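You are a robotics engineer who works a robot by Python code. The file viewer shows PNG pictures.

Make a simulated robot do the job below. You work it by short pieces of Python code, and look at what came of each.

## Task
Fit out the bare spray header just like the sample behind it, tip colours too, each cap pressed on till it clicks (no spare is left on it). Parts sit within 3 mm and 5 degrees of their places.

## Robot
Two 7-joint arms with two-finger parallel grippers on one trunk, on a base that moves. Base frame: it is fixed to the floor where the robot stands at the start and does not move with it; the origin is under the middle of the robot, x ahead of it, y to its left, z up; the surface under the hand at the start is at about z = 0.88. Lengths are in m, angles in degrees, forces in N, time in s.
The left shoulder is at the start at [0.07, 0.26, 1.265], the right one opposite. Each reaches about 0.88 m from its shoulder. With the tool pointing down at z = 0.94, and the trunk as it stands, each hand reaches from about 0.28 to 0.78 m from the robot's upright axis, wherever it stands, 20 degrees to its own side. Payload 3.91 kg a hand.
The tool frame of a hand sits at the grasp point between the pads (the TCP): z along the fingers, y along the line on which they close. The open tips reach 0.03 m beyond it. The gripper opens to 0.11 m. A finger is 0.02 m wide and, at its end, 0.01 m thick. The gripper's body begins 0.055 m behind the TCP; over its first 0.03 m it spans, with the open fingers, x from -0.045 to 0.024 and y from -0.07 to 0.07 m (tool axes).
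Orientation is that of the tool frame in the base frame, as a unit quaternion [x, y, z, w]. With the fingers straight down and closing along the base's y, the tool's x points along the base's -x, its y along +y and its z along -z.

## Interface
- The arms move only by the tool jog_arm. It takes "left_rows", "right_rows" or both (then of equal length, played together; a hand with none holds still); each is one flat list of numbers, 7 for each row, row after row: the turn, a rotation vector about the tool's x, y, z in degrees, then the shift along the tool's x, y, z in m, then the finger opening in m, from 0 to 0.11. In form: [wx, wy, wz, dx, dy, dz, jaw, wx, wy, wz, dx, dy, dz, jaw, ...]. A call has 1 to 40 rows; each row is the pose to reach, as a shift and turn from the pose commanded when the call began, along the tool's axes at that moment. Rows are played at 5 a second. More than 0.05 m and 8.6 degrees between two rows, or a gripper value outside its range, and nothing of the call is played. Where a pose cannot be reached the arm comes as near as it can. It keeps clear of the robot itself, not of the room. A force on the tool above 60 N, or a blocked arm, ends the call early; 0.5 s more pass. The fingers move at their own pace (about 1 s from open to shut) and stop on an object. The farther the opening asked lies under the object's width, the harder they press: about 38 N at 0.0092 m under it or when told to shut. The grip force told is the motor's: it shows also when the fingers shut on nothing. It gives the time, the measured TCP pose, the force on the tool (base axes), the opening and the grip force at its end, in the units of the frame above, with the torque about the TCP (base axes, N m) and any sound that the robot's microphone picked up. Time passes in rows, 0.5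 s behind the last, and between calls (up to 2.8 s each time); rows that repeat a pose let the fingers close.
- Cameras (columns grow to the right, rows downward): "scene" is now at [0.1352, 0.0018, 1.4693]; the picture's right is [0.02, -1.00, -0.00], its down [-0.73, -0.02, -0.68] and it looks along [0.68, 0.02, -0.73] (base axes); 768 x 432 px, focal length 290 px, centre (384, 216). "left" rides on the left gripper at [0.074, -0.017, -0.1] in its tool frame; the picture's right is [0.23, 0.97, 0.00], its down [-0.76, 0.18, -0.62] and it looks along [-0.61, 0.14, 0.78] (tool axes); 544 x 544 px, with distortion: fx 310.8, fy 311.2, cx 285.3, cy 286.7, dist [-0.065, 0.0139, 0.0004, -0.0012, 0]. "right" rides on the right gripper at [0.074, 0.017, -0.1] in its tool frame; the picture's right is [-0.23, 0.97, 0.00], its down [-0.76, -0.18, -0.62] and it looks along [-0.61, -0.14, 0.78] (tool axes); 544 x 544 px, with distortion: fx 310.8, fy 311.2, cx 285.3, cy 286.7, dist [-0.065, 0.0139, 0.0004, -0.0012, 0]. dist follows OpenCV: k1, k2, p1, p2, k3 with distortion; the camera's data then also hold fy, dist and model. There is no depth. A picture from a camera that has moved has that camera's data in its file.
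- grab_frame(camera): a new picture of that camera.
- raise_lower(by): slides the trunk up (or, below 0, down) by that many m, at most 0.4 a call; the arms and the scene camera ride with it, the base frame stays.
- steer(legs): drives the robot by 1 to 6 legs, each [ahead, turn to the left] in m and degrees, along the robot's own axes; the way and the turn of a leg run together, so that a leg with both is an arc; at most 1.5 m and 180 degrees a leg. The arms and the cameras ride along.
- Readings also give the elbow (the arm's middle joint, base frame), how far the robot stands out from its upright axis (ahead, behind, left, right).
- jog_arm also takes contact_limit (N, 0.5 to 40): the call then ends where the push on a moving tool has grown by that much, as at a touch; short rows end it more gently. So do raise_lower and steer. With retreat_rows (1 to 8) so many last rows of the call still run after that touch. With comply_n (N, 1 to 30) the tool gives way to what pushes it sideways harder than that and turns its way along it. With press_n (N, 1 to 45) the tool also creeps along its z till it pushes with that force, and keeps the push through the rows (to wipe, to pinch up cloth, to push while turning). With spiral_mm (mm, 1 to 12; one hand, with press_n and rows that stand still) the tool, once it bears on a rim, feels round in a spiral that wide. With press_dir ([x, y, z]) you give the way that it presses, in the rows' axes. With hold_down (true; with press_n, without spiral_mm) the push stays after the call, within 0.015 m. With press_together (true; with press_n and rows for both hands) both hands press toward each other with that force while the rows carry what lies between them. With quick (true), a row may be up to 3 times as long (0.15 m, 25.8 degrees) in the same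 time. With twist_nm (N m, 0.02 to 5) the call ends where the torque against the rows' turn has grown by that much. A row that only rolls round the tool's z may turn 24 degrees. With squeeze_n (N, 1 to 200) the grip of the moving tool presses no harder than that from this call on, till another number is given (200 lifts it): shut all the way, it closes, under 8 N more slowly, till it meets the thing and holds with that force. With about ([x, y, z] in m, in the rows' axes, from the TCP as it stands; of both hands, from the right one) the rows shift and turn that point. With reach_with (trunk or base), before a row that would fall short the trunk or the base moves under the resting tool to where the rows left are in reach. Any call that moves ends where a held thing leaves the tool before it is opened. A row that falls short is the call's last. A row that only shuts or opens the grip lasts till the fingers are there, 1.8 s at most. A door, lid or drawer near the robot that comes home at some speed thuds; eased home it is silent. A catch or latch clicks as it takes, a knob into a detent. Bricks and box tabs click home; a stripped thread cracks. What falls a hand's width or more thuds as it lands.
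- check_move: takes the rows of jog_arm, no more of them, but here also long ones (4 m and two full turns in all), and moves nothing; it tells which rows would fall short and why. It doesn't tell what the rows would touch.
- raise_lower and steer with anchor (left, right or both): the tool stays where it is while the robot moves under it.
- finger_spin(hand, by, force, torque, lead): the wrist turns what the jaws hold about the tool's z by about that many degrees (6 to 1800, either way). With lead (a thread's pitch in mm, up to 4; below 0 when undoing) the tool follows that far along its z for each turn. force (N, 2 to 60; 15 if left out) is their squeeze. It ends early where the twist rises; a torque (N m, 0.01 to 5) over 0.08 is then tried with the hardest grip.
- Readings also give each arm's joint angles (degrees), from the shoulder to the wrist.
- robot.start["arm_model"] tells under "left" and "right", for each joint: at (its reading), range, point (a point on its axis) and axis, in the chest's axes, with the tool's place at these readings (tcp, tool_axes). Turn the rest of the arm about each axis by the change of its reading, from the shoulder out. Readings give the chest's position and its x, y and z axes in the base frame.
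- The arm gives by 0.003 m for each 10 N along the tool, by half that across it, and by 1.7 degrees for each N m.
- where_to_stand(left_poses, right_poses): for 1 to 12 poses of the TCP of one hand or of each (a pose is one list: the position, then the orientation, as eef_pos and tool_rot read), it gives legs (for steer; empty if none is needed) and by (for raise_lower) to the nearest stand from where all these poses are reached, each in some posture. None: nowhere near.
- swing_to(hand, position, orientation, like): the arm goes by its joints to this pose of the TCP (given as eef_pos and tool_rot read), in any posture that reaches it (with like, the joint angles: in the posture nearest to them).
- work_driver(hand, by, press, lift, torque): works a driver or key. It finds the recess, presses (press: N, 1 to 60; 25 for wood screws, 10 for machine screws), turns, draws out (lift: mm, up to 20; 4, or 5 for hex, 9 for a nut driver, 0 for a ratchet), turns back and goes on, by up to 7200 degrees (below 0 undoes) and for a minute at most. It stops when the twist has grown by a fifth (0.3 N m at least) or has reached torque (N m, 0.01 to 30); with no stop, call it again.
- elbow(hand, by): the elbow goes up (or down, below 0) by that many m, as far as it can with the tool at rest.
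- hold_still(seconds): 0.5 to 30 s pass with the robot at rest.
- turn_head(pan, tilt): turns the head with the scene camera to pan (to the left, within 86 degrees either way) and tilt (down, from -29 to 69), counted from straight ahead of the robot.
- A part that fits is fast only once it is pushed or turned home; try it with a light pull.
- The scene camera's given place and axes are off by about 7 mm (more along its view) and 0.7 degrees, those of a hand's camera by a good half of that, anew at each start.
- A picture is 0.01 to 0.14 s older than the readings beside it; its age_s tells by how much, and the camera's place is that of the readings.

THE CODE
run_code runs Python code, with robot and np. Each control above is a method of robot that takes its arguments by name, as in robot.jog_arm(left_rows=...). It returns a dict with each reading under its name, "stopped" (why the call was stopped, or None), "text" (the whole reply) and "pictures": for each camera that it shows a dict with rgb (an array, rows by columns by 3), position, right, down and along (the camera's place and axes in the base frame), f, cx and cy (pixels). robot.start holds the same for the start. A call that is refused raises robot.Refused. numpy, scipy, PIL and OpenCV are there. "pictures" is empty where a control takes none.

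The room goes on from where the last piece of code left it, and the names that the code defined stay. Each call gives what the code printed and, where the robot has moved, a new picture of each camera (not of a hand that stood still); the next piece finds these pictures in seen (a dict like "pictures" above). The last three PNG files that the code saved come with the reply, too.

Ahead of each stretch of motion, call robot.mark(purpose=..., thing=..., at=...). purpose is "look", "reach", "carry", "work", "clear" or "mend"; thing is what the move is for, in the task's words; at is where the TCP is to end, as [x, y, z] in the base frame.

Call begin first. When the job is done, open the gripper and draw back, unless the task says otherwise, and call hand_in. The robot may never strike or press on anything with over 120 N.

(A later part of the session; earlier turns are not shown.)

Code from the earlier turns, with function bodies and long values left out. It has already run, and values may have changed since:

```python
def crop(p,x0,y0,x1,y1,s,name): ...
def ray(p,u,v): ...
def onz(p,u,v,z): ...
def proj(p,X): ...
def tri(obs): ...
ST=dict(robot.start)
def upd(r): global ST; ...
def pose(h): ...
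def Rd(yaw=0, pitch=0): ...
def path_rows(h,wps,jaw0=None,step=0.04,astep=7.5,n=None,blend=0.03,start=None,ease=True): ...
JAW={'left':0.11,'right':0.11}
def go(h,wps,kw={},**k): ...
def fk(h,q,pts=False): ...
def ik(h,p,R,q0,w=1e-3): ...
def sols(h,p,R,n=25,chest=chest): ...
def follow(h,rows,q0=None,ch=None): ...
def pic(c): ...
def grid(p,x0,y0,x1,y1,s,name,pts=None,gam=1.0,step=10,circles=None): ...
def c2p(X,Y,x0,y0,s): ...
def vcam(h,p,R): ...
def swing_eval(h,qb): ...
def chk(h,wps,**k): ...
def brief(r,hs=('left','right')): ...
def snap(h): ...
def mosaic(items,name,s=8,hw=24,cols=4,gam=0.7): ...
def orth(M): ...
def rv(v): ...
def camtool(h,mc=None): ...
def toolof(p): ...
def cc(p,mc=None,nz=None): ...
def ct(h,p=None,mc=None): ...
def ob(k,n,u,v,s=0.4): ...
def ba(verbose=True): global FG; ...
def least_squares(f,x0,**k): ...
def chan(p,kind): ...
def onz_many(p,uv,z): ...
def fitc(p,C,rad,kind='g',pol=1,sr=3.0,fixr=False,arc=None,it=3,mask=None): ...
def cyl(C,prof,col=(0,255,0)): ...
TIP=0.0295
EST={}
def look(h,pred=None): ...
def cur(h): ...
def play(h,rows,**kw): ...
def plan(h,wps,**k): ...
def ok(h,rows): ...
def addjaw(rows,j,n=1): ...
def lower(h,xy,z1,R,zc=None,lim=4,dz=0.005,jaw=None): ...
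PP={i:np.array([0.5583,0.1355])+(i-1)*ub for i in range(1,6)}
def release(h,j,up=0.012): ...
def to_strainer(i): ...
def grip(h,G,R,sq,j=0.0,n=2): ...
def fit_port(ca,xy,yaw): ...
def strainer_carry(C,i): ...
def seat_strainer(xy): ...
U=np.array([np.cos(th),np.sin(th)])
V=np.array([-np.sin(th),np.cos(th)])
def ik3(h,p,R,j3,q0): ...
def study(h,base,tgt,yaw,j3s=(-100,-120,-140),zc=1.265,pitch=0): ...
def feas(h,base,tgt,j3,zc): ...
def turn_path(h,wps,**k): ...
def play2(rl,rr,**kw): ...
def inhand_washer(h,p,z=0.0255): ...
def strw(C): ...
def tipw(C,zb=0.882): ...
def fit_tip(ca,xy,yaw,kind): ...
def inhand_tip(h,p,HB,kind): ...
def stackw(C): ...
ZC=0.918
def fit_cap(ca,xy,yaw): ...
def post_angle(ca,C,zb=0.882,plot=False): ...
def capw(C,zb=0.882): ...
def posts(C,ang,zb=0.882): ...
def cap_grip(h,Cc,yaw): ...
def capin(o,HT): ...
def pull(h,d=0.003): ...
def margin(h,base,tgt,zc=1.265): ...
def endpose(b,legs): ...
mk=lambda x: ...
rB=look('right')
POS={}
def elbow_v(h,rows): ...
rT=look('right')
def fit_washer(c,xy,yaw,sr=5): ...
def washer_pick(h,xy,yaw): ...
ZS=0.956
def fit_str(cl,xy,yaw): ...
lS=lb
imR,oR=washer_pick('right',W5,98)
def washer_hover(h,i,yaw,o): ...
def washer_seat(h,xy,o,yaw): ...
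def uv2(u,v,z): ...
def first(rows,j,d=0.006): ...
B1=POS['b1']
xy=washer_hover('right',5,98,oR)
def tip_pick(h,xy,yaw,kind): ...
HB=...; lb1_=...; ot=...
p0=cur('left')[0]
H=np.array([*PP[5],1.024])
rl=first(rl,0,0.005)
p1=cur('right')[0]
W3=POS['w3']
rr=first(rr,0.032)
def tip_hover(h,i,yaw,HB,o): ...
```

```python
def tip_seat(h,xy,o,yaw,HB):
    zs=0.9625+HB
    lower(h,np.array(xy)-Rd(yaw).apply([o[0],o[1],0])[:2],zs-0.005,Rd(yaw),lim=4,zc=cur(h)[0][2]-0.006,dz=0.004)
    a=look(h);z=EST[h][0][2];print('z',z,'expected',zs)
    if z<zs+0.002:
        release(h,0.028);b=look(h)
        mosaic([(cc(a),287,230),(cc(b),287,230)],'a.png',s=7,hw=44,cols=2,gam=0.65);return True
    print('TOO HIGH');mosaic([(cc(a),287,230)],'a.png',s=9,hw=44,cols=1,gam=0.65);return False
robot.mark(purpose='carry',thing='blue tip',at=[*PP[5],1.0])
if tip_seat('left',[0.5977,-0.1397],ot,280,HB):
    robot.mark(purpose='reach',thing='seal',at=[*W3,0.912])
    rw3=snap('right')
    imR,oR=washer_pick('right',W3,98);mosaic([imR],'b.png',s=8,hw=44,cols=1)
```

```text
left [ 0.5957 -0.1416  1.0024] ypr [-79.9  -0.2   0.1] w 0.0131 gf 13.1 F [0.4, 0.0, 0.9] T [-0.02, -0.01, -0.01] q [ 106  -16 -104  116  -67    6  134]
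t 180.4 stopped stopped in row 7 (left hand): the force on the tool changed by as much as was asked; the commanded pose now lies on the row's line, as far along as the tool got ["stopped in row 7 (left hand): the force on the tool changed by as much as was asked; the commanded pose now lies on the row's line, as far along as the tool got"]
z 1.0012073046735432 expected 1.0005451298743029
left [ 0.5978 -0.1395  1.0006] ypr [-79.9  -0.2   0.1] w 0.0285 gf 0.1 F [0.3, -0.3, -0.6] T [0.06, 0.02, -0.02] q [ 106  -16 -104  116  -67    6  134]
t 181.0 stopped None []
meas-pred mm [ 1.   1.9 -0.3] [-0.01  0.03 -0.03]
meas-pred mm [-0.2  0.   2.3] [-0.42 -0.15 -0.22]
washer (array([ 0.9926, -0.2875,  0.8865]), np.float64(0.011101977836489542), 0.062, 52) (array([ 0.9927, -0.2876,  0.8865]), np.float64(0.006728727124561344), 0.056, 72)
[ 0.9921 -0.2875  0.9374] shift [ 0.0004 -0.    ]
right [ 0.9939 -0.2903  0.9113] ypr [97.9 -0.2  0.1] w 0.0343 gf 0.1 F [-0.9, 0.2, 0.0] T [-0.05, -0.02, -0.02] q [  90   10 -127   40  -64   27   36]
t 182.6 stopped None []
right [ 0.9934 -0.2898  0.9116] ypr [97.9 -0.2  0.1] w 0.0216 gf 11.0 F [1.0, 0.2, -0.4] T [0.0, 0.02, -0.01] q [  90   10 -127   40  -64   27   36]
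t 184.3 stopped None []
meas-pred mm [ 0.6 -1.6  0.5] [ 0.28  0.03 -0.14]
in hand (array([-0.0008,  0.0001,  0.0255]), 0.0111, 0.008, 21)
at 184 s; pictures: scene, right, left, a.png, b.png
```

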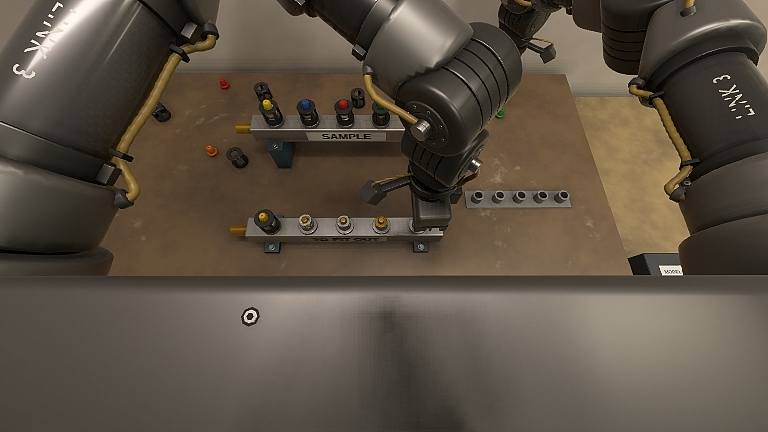

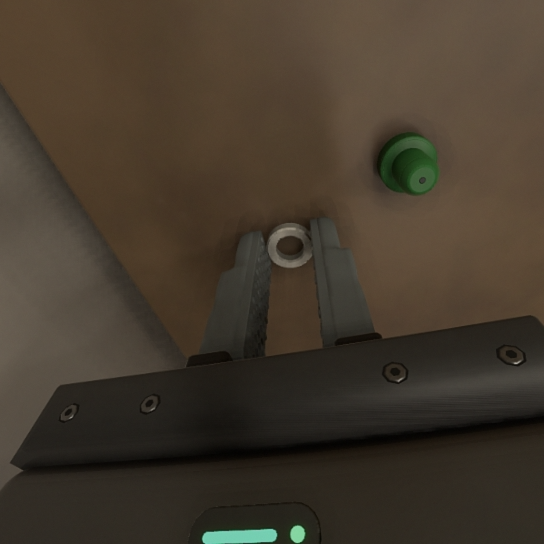

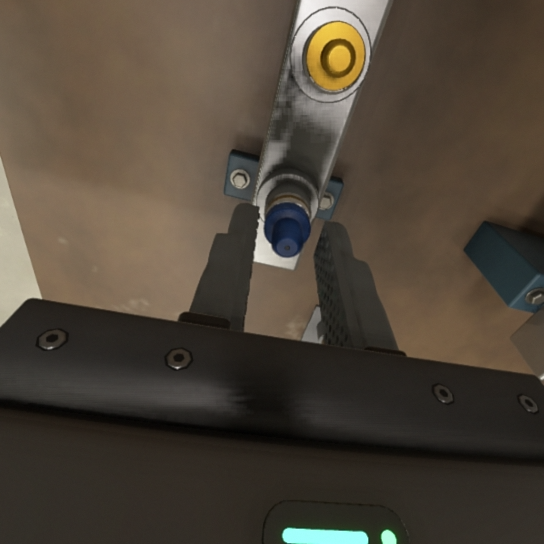

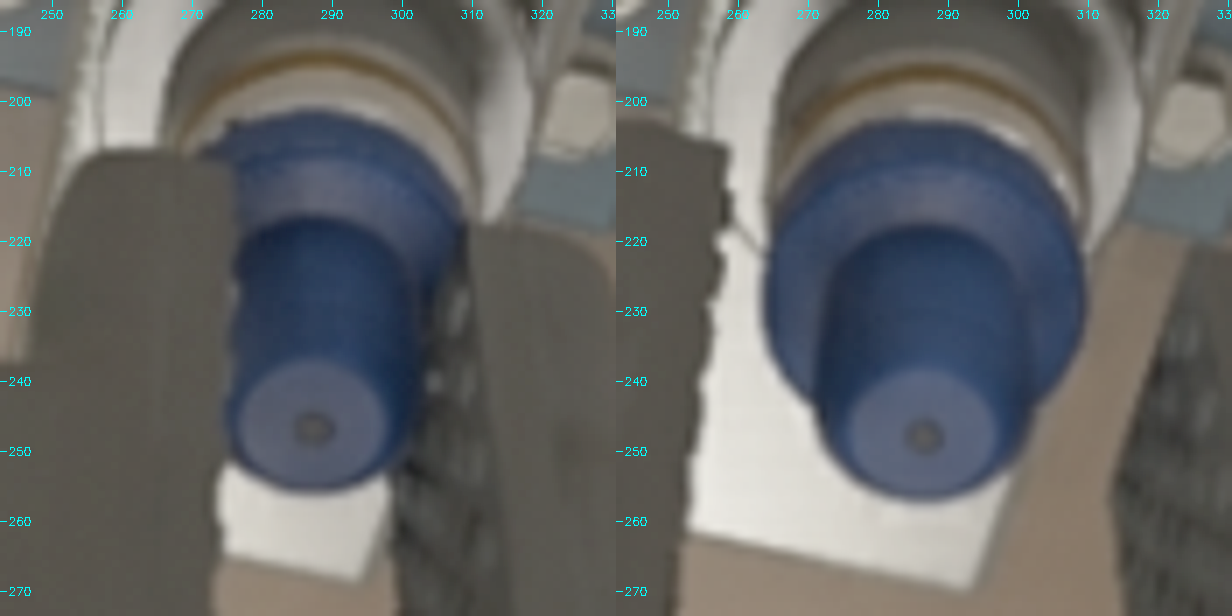

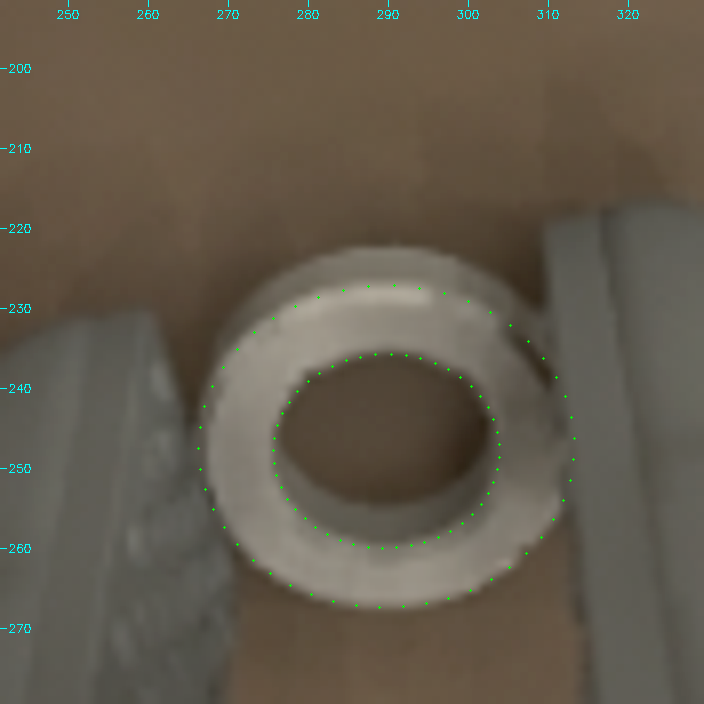

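```python
POS['tg']=onz(cc(rw3),401.5,159,0.9043)[:2]
E1=fit_cap(cc(rT),POS['cE'],113);E2=fit_cap(cc(lS),POS['cE'],282)
print(post_angle(cc(rT),E1),post_angle(cc(lS),E2),post_angle(cc(rB),POS['cE']))
CE=(E1+E2)/2;POS['cE']=CE
p0=cur('left')[0]
rl=plan('left',[(p0+[0,0,0.045],Rd(280),0.028),(uv2(0.68,-0.19,1.105),Rd(285),0.04),(uv2(0.86,-0.12,1.10),Rd(294),0.046),([*CE,1.04],Rd(296),0.046),([*CE,0.962],Rd(296),0.046)],step=0.03,blend=0.02)
rl=first(rl,0.028)
p1=cur('right')[0];H=np.array([*PP[4],1.009])
rr=plan('right',[(p1+[0,0,0.05],Rd(98),0),([0.90,-0.29,1.03],Rd(98),0),([0.72,-0.25,1.055],Rd(98),0),(H+[0.005,-0.03,0.04],Rd(98),0),(H,Rd(98),0)],n=len(rl)-1,blend=0.02)
rr=first(rr,0,0.004);print(len(rl),np.linalg.norm(np.diff(rr[:,3:6],axis=0),axis=1).max())
robot.mark(purpose='carry',thing='seal (right hand); left hand goes to a cap',at=[*PP[4],0.987])
play2(rl,rr)
xy=washer_hover('right',4,98,oR)
```

```text
cap (array([0.9285, 0.0332, 0.918 ]), np.float64(0.017301266029215532), 0.166, 37) (array([0.9294, 0.0334, 0.882 ]), 0.017, 0.166, 19)
cap (array([0.9265, 0.0369, 0.918 ]), np.float64(0.01724912964287763), 0.131, 39) (array([0.929 , 0.0356, 0.882 ]), 0.017, 0.009, 25)
(np.float64(57.0), np.float64(23.9), np.float64(25.6)) (np.float64(86.0), np.float64(27.5), np.float64(41.5)) (np.float64(85.0), np.float64(20.8), np.float64(26.9))
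21 0.032215082241981115
left [0.9286 0.0356 0.9626] ypr [-64.1   0.1   0.2] w 0.0462 gf 0.2 F [-0.9, 1.0, 0.0] T [-0.01, -0.01, -0.01] q [  96  -11 -133   42  -62   36   77]
right [ 0.5886 -0.0733  1.0086] ypr [97.9  0.3 -0.1] w 0.0216 gf 11.2 F [-0.7, -0.2, -0.1] T [0.01, 0.02, 0.02] q [ 107   -8 -105  127  -67    4  134]
t 189.0 stopped None []
meas-pred mm [-0.3 -0.1  0. ] [-0.3  -0.1  -0.13]
[ 0.5881 -0.0724  1.009 ]
shoulder (array([ 0.5884, -0.0718,  0.937 ]), np.float64(0.016753978519362316), 0.06, 29) 
flange (array([ 0.5877, -0.0711,  0.9545]), 0.0112, 0.109, 29)
at 189 s; pictures: scene, right, left, a.png
```

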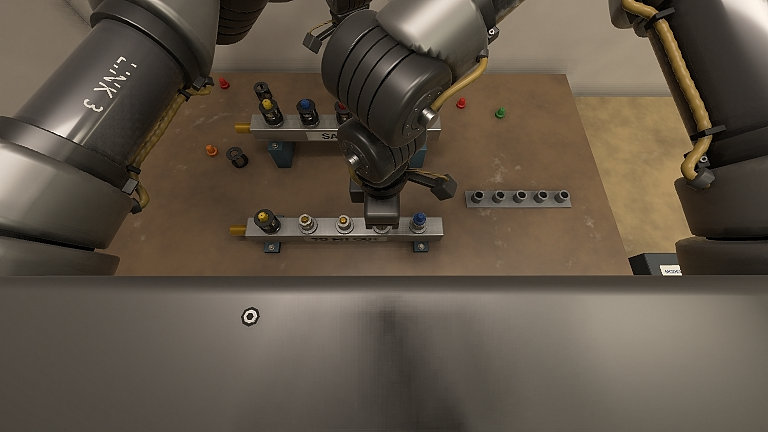

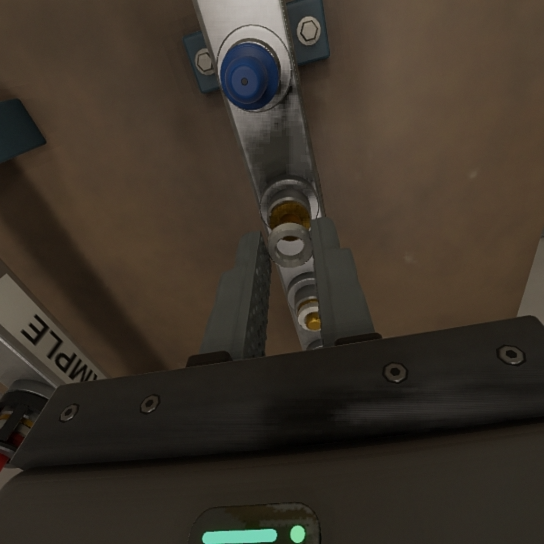

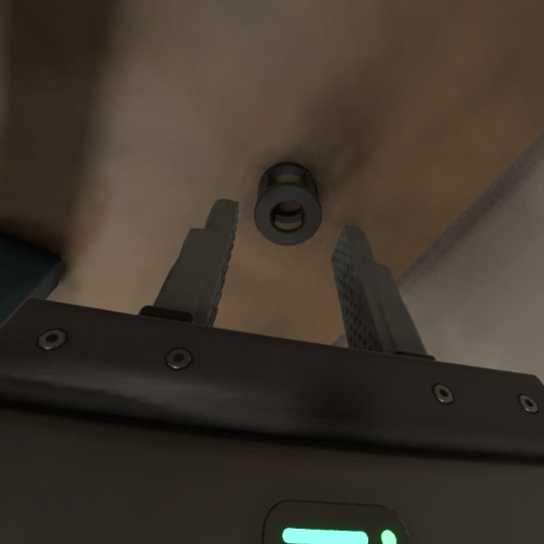

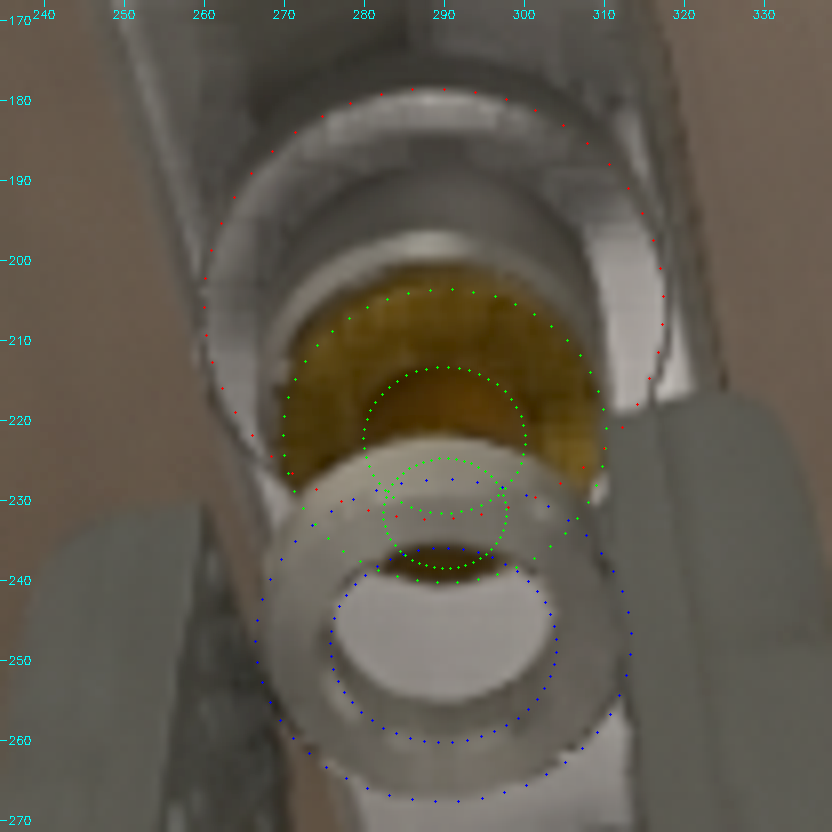

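```python
robot.mark(purpose='carry',thing='seal',at=[*PP[4],0.987])
washer_seat('right',xy,oR,98)
def cap_pick(h,xy,yaw,pa):
    a=look(h);c=cc(a)
    f1=fitc(c,[*xy,ZC],0.017,[1,0,-1.1],-1,arc=(yaw%360,110),sr=6);print('cap',f1,EST[h][0],post_angle(c,f1[0]))
    Cc=f1[0][:2];assert np.linalg.norm(Cc-xy)<0.005 and abs(f1[1]-0.017)<0.0006
    b,HT,o=cap_grip(h,Cc,yaw)
    mosaic([(c,288,208,posts(Cc,pa),capw(Cc)),(ct(h,b),288,250,None,capin(o,HT))],'b.png',s=6,hw=60,cols=2,gam=0.55)
    return b,HT,o
if JAW['right']>0.02:
    bE,HT,oc=cap_pick('left',CE,296,85.5)
```

```text
right [ 0.5863 -0.0729  0.9952] ypr [98.4 -0.2  0.1] w 0.0216 gf 10.7 F [-0.1, 0.1, -0.2] T [-0.01, -0.02, -0.02] q [ 105   -8 -106  127  -66    1  133]
t 190.6 stopped stopped in row 5 (right hand): the force on the tool changed by as much as was asked; the commanded pose now lies on the row's line, as far along as the tool got ["stopped in row 5 (right hand): the force on the tool changed by as much as was asked; the commanded pose now lies on the row's line, as far along as the tool got"]
z 0.9961034311003487
TOO HIGH
at 191 s; pictures: scene, right, a.png
```

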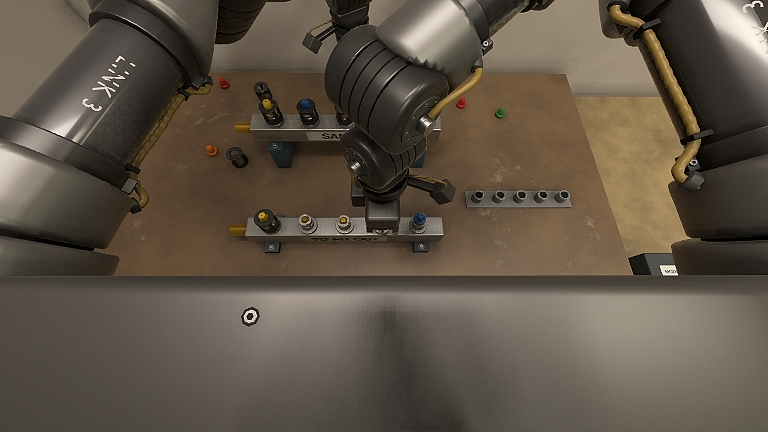

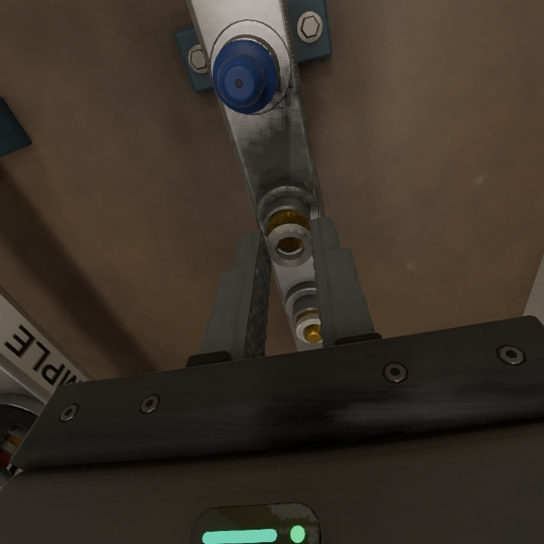

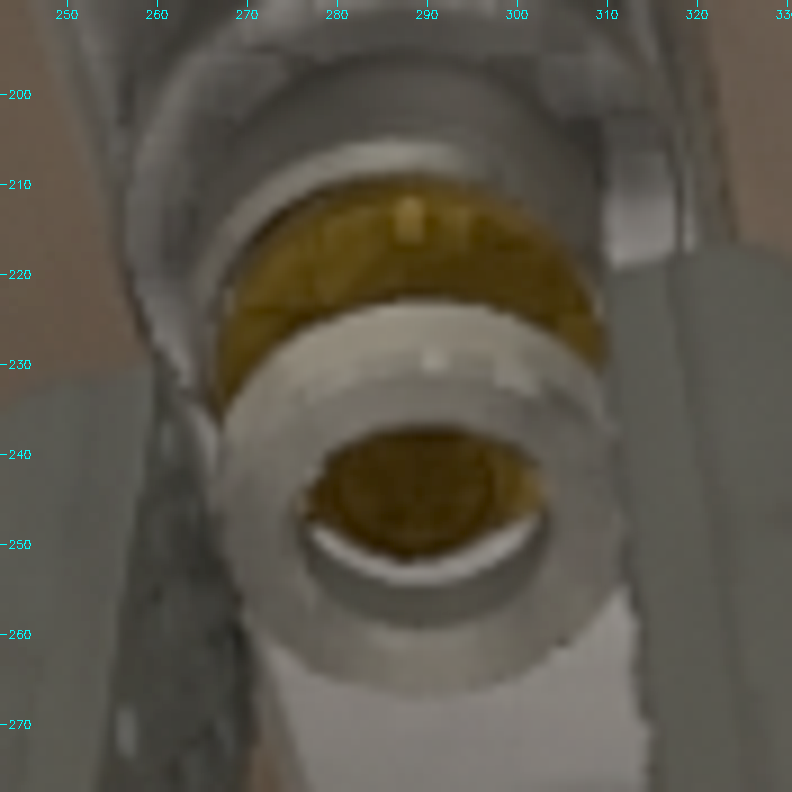

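```python
a=look('right');c=cc(a);tp,tR=EST['right']
f2=fitc(c,[*xy,ZS-0.0015],0.0112,'y',1,arc=(278,70),sr=3,fixr=True);d=tR.inv().apply(f2[0]-tp);print(f2,d,oR)
dx,dy=0.0007,-0.0005
rows=[[0,0,0,dx,dy,-0.0005,0]]+[[0,0,0,dx,dy,z,0] for z in (0.003,0.007,0.011,0.015)]
play('right',rows,contact_limit=4.5)
a=look('right');z=EST['right'][0][2];print(z)
if z<0.9905: release('right',0.032)
b=look('right');mosaic([(cc(a),287,234),(cc(b),287,234)],'a.png',s=7,hw=44,cols=2)
```

```text
(array([ 0.5866, -0.0722,  0.9545]), 0.0112, 0.105, 28) [-0.0001 -0.0001  0.0416] [-0.0008  0.0001  0.0255]
right [ 0.5884 -0.073   0.9868] ypr [98.4 -0.2  0.1] w 0.0215 gf 11.5 F [-0.6, 0.0, 0.7] T [0.01, 0.01, -0.04] q [ 104   -8 -107  127  -66    0  132]
t 192.1 stopped stopped in row 5 (right hand): the force on the tool changed by as much as was asked; the commanded pose now lies on the row's line, as far along as the tool got ["stopped in row 5 (right hand): the force on the tool changed by as much as was asked; the commanded pose now lies on the row's line, as far along as the tool got"]
0.9870078668077426
right [ 0.5884 -0.0731  0.9868] ypr [98.4 -0.2  0.1] w 0.0314 gf 0.1 F [0.1, 0.5, -0.6] T [0.0, 0.01, 0.02] q [ 104   -8 -107  127  -66    0  132]
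t 192.7 stopped None []
meas-pred mm [-0.  -0.1 -0.1] [0. 0. 0.]
at 193 s; pictures: scene, right, a.png
```

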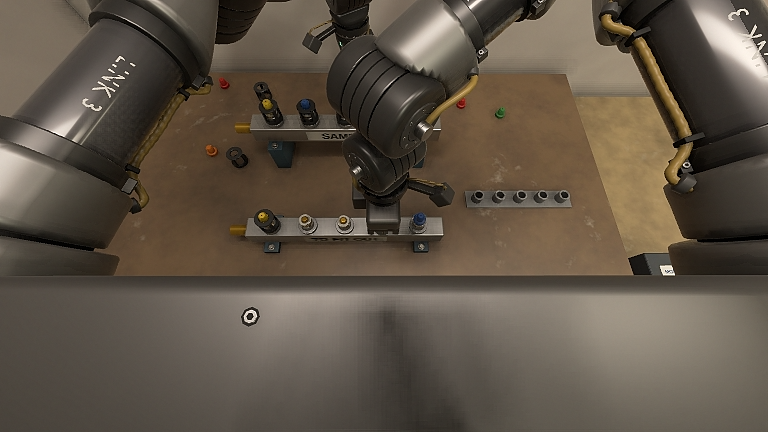

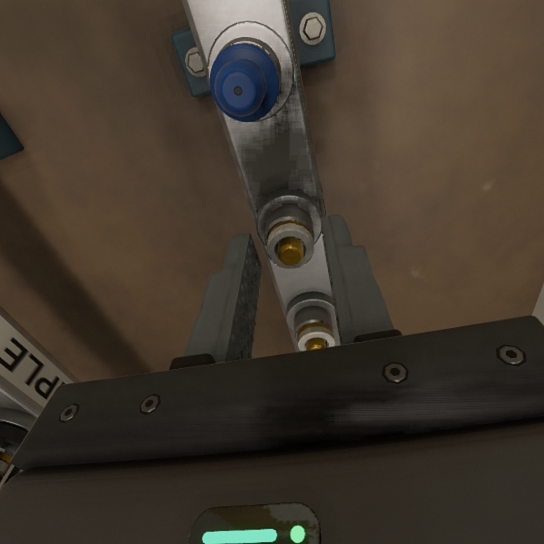

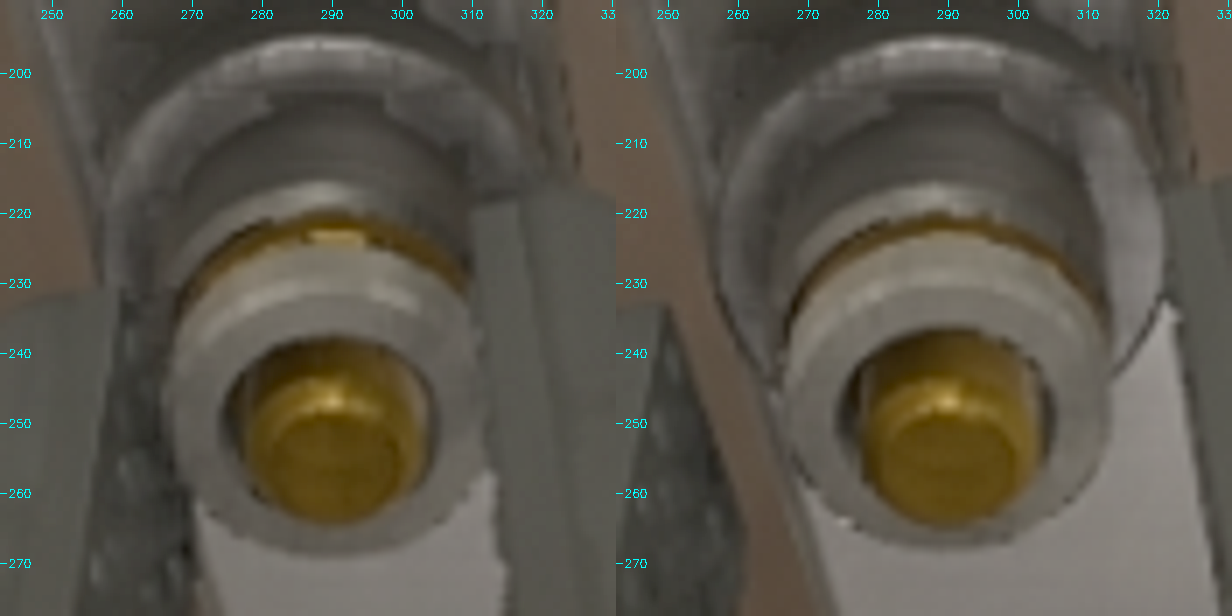

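```python
bE,HT,oc=cap_pick('left',CE,296,85.5)
```

```text
meas-pred mm [0.9 0.4 0.2] [ 0.14 -0.15 -0.05]
cap (array([0.9281, 0.0357, 0.918 ]), np.float64(0.01692774901997657), 0.104, 44) [0.928  0.0352 0.9621] (np.float64(86.0), np.float64(29.5), np.float64(37.9))
left [0.9269 0.0346 0.9171] ypr [-64.1   0.1   0.2] w 0.034 gf 37.8 F [-0.4, -0.3, 0.9] T [0.01, 0.0, -0.03] q [  91  -12 -136   37  -59   35   77]
t 194.6 stopped None []
meas-pred mm [-1.1 -0.6 -0.1] [ 0.14 -0.12 -0.11]
cap top below TCP -0.0015877761851237349
in hand (array([ 0.0003, -0.0006, -0.0016]), 0.017, 0.058, 19)
at 195 s; pictures: scene, left, b.png
```

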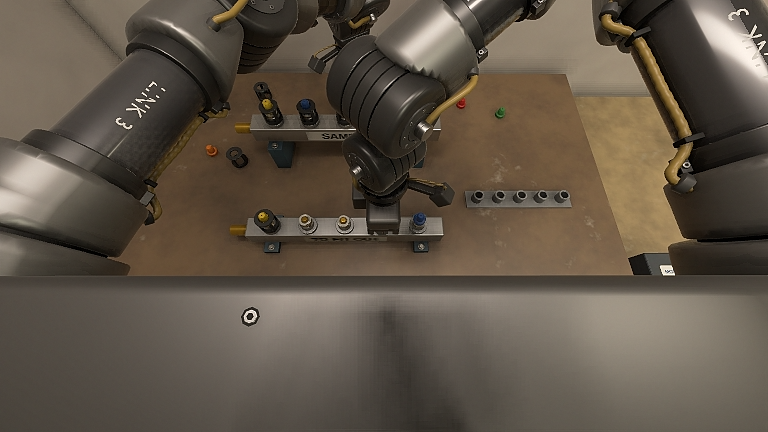

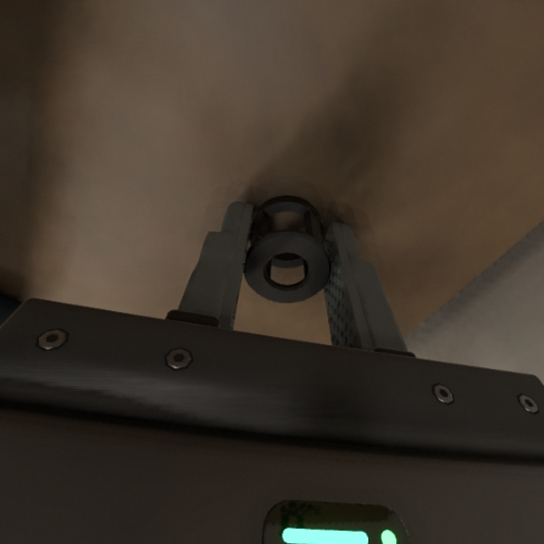

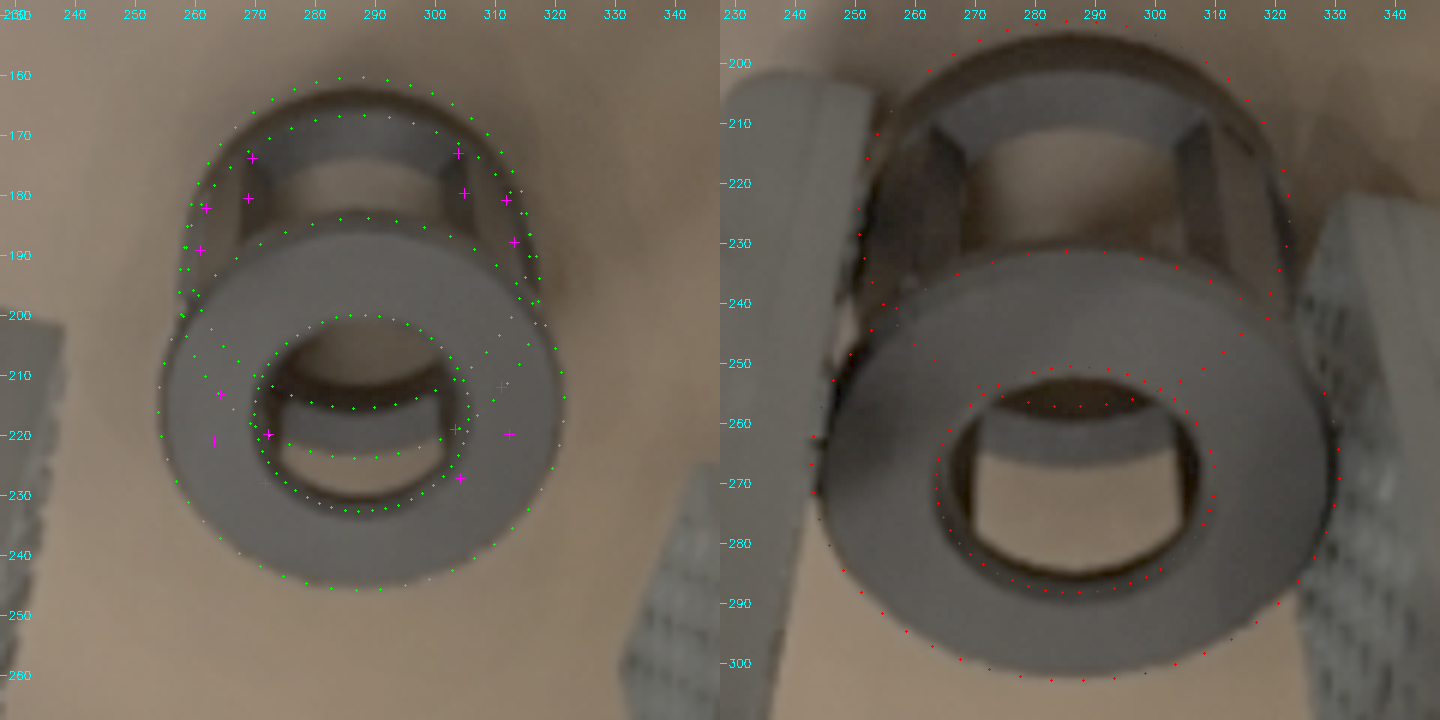

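```python
def cap_hover(h,i,yaw,HT):
    a=look(h);c=cc(a);tp,tR=EST[h];print(tp);near=(yaw+180)%360
    f=fitc(c,[*PP[i],0.937],0.017,'g',1,arc=(near,75),sr=5,fixr=True);print('shoulder',f,tR.inv().apply(f[0]-tp))
    g=fitc(ct(h,a),[0,0,HT+0.0335],0.017,'g',-1,arc=(0,55),sr=3,fixr=True);print('cap ring in hand',g)
    mosaic([(c,288,212,None,cyl(f[0],[(0.937,0.017),(0.952,0.0122),(0.968,0.011)])+cyl(tp+tR.apply([g[0][0],g[0][1],0]),[(tp[2]-HT-0.0335,0.017)],(255,0,0)))],'a.png',s=7,hw=64,cols=1,gam=0.6)
    return f[0][:2],g[0]
YP=296-(85.7-53.2)
p0=cur('left')[0];H=np.array([*PP[5],1.034])
rl=plan('left',[(p0+[0,0,0.07],Rd(296),0),(uv2(0.885,-0.11,1.095),Rd(292),0),(uv2(0.85,-0.125,1.108),Rd(288),0),(uv2(0.69,-0.18,1.108),Rd(272),0),(H+[0.008,0.003,0.03],Rd(YP),0),(H,Rd(YP),0)],step=0.032,blend=0.02)
rl=first(rl,0,0.005)
p1=cur('right')[0];TR=POS['tr']
rr=plan('right',[(p1+[0,0,0.055],Rd(98),0.032),([0.63,-0.18,1.06],Rd(98),0.03),([0.74,-0.265,1.05],Rd(98),0.028),([0.91,-0.245,1.03],Rd(98),0.028),([*TR,0.99],Rd(98),0.028),([*TR,0.945],Rd(98),0.028)],n=len(rl)-1,blend=0.02)
rr=first(rr,0.032);print(len(rl),np.linalg.norm(np.diff(rr[:,3:6],axis=0),axis=1).max())
robot.mark(purpose='carry',thing='cap (left hand); right hand goes to the red tip',at=[*PP[5],0.975])
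play2(rl,rr)
xy,g=cap_hover('left',5,YP,HT)
```

```text
21 0.032166169415065296
left [ 0.5991 -0.1414  1.036 ] ypr [-96.5  -0.3   0. ] w 0.034 gf 38.1 F [0.7, -0.6, 0.0] T [0.03, 0.03, 0.02] q [ 110  -15 -101  117  -66   10  118]
right [ 0.9577 -0.2253  0.9436] ypr [97.9  0.2  0. ] w 0.0286 gf 0.1 F [0.4, -0.2, -0.9] T [-0.01, 0.03, 0.0] q [  96    9 -126   58  -62   24   52]
t 199.4 stopped None []
meas-pred mm [0.7 0.1 1.5] [-0.39  0.01 -0.03]
[ 0.5986 -0.1416  1.0349]
shoulder (array([ 0.5971, -0.1406,  0.937 ]), 0.017, 0.092, 26) [ 0.0015 -0.0016  0.0979]
cap ring in hand (array([-0.0002, -0.0006,  0.0319]), 0.017, 0.026, 14)
at 199 s; pictures: scene, right, left, a.png
```

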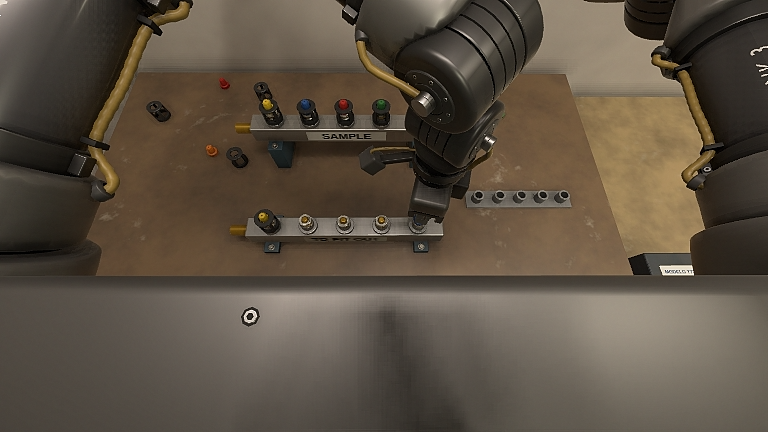

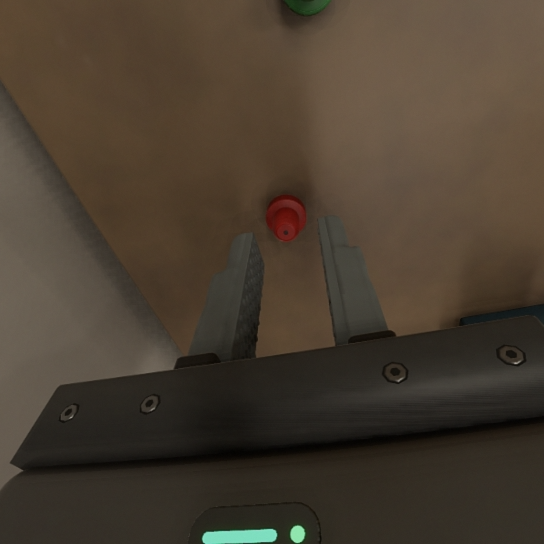

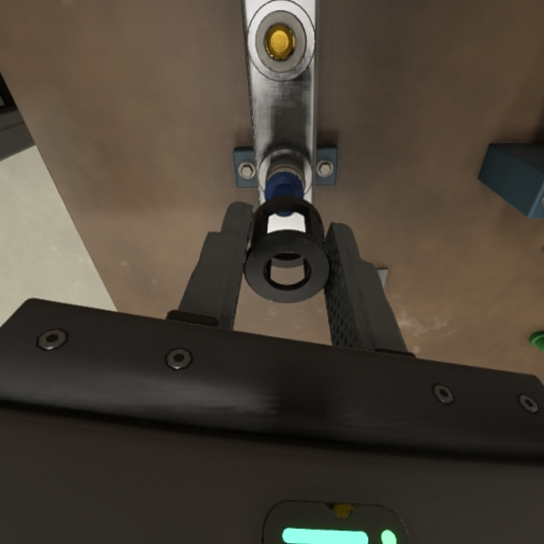

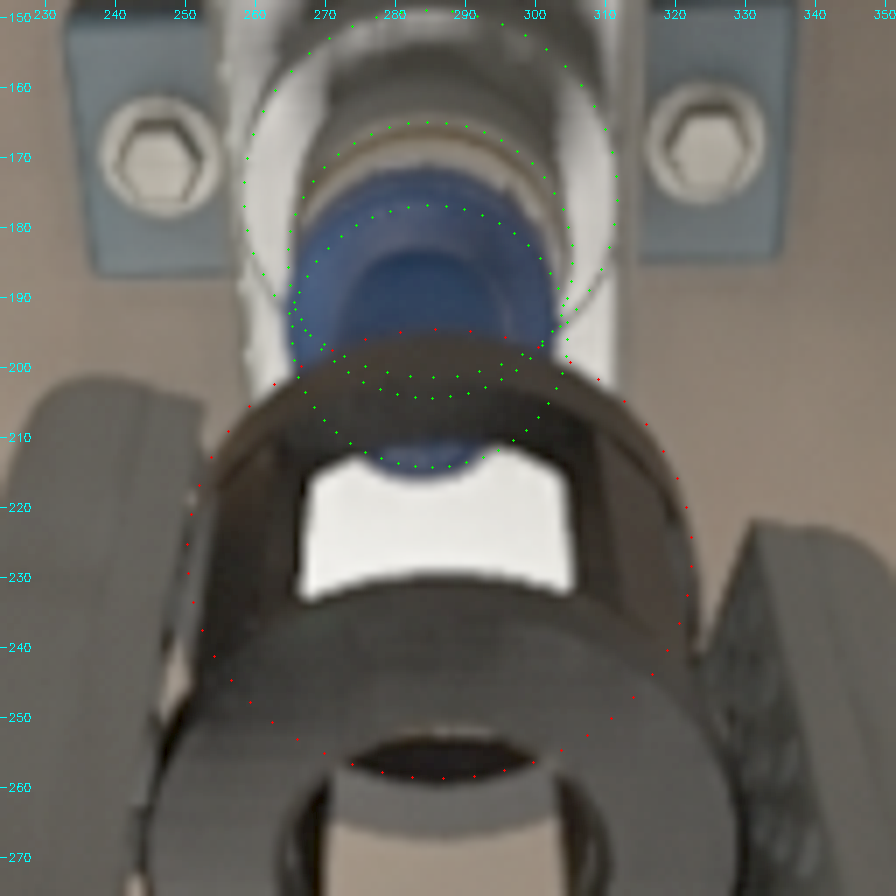

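```python
def cap_seat(h,i,xy,o,yaw,HT):
    robot.mark(purpose='carry',thing='cap',at=[*PP[i],0.975])
    lower(h,np.array(xy)-Rd(yaw).apply([o[0],o[1],0])[:2],0.970,Rd(yaw),lim=5,zc=cur(h)[0][2]-0.01)
    a=look(h);tp,tR=EST[h];c=cc(a);print('z',tp[2])
    if tp[2]>0.9895:
        print('TOO HIGH');mosaic([(c,288,240)],'a.png',s=7,hw=64,cols=1,gam=0.6);return False
    if tp[2]>0.98:
        f=fitc(c,[*xy,0.937],0.017,'g',1,arc=((yaw+180)%360,60),sr=3,fixr=True);print('port in tool',tR.inv().apply(f[0]-tp))
    robot.mark(purpose='work',thing='cap',at=[*PP[i],0.974])
    r=play(h,[[0,0,0,0,0,0,0.0]]*5,press_n=30,spiral_mm=2)
    b=look(h);print('z',EST[h][0][2])
    mosaic([(c,288,250),(cc(b),288,250)],'a.png',s=6,hw=64,cols=2,gam=0.6)
    return 'snap' in r['text'] or 'click' in r['text']
res=cap_seat('left',5,xy,[-0.0001,-0.0003],YP,HT);print(res)
```

```text
left [ 0.5971 -0.1414  0.99  ] ypr [-96.5   0.2  -0.2] w 0.034 gf 38.0 F [-0.7, 0.2, 0.2] T [-0.01, 0.01, 0.02] q [ 105  -17 -106  115  -66    5  117]
t 202.2 stopped stopped in row 11 (left hand): the force on the tool changed by as much as was asked; the commanded pose now lies on the row's line, as far along as the tool got ["stopped in row 11 (left hand): the force on the tool changed by as much as was asked; the commanded pose now lies on the row's line, as far along as the tool got"]
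z 0.9903838285314099
TOO HIGH
False
at 202 s; pictures: scene, left, a.png
```

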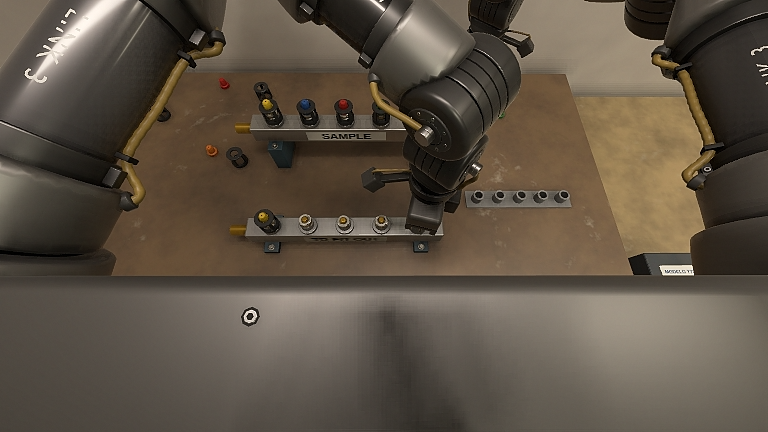

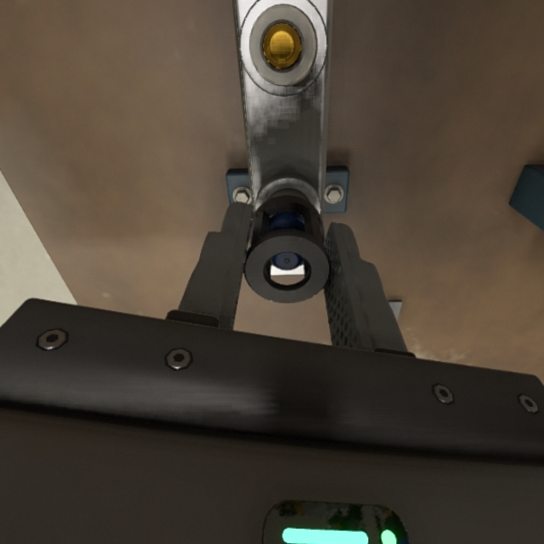

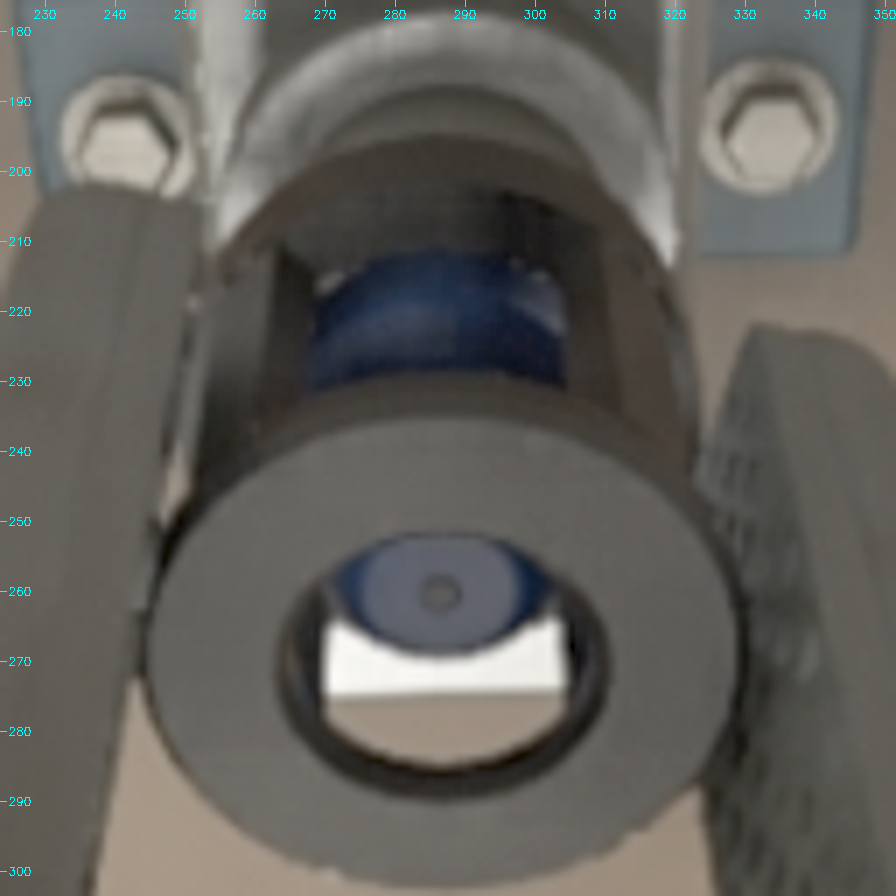

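```python
a=look('left');c=cc(a);tp,tR=EST['left'];cb=ct('left',a)
f=fitc(c,[*xy,0.937],0.017,'g',1,arc=((YP+180)%360,80),sr=3,fixr=True);print('port in tool',tR.inv().apply(f[0]-tp),f)
print('ring',fitc(cb,[0,0,HT+0.0335],0.017,'g',-1,arc=(0,55),sr=3,fixr=True))
print('top',fitc(cb,[0,0,HT],0.017,[1,0,-1.1],-1,arc=(180,50),sr=5,fixr=True))
print('tip hole',fitc(cb,[0,0,tp[2]-0.9848],0.0012,'b',-1,sr=4))
mosaic([(c,288,215,None,cyl(f[0],[(0.937,0.017),(0.938,0.0122)]))],'a.png',s=9,hw=48,cols=1,gam=0.6)
```

```text
port in tool [0.0002 0.0003 0.0534] (array([ 0.5975, -0.1411,  0.937 ]), 0.017, 0.084, 31)
ring (array([-0.0001, -0.0006,  0.0319]), 0.017, 0.083, 21)
top (array([ 0.0006, -0.0004, -0.0016]), 0.017, 0.063, 21)
tip hole (array([ 0.    , -0.0007,  0.0056]), np.float64(0.0010350329367414984), 0.054, 72)
at 202 s; pictures: a.png
```

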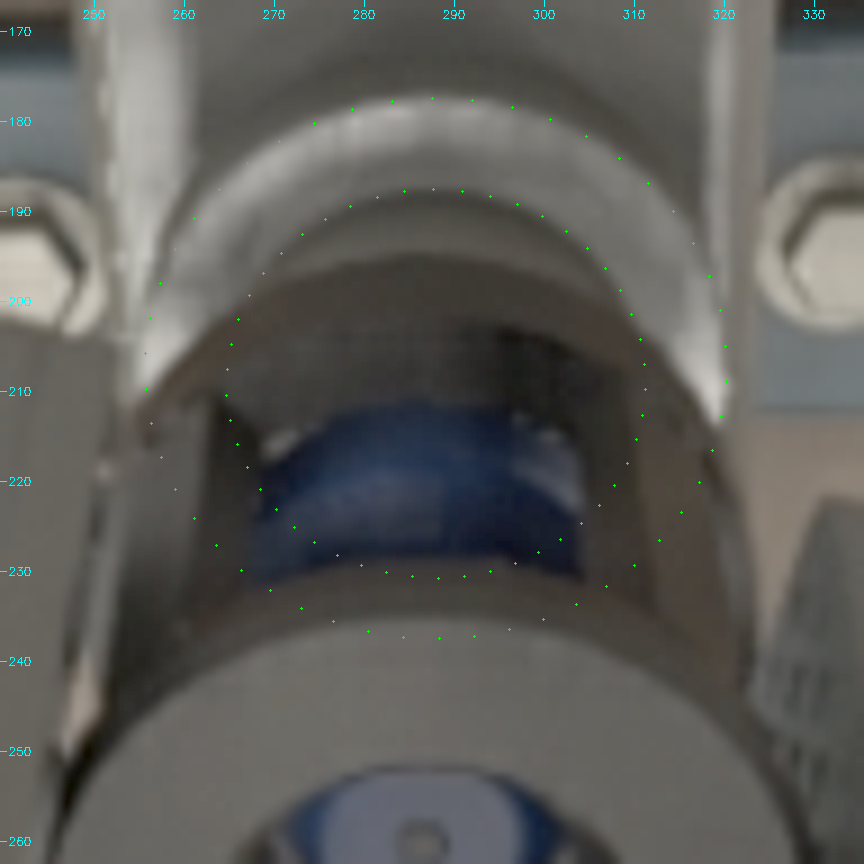

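```python
dx,dy=0.0006,0.0008
robot.mark(purpose='work',thing='cap',at=[*PP[5],0.974])
play('left',[[0,0,0,dx,dy,-0.0003,0]]+[[0,0,0,dx,dy,z,0] for z in (0.003,0.007,0.011,0.015)],contact_limit=5)
a=look('left');print('z',EST['left'][0][2])
if EST['left'][0][2]<0.9885:
    r=play('left',[[0,0,0,0,0,0,0.0]]*5,press_n=30,spiral_mm=2)
b=look('left');print('z',EST['left'][0][2])
mosaic([(cc(a),288,250),(cc(b),288,250)],'a.png',s=6,hw=64,cols=2,gam=0.6)
```

```text
left [ 0.5991 -0.1395  0.9756] ypr [-96.5   0.2  -0.2] w 0.034 gf 37.9 F [-0.8, 0.5, -0.2] T [0.04, -0.01, 0.05] q [ 103  -17 -108  114  -66    3  116]
t 204.1 stopped stopped in row 5 (left hand): the force on the tool changed by as much as was asked; the commanded pose now lies on the row's line, as far along as the tool got ["stopped in row 5 (left hand): the force on the tool changed by as much as was asked; the commanded pose now lies on the row's line, as far along as the tool got"]
z 0.975960273346236
left [ 0.5989 -0.14    0.9753] ypr [-97.5   0.4   0.1] w 0.034 gf 37.9 F [0.1, 2.4, 8.2] T [0.08, -0.06, 0.02] q [ 102  -17 -106  114  -68    3  115]
t 221.2 stopped None ['the left tool went since the first touch: [-0.0002, -0.0005, -0.0001]']
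z 0.9757739100223402
at 221 s; pictures: scene, left, a.png
```

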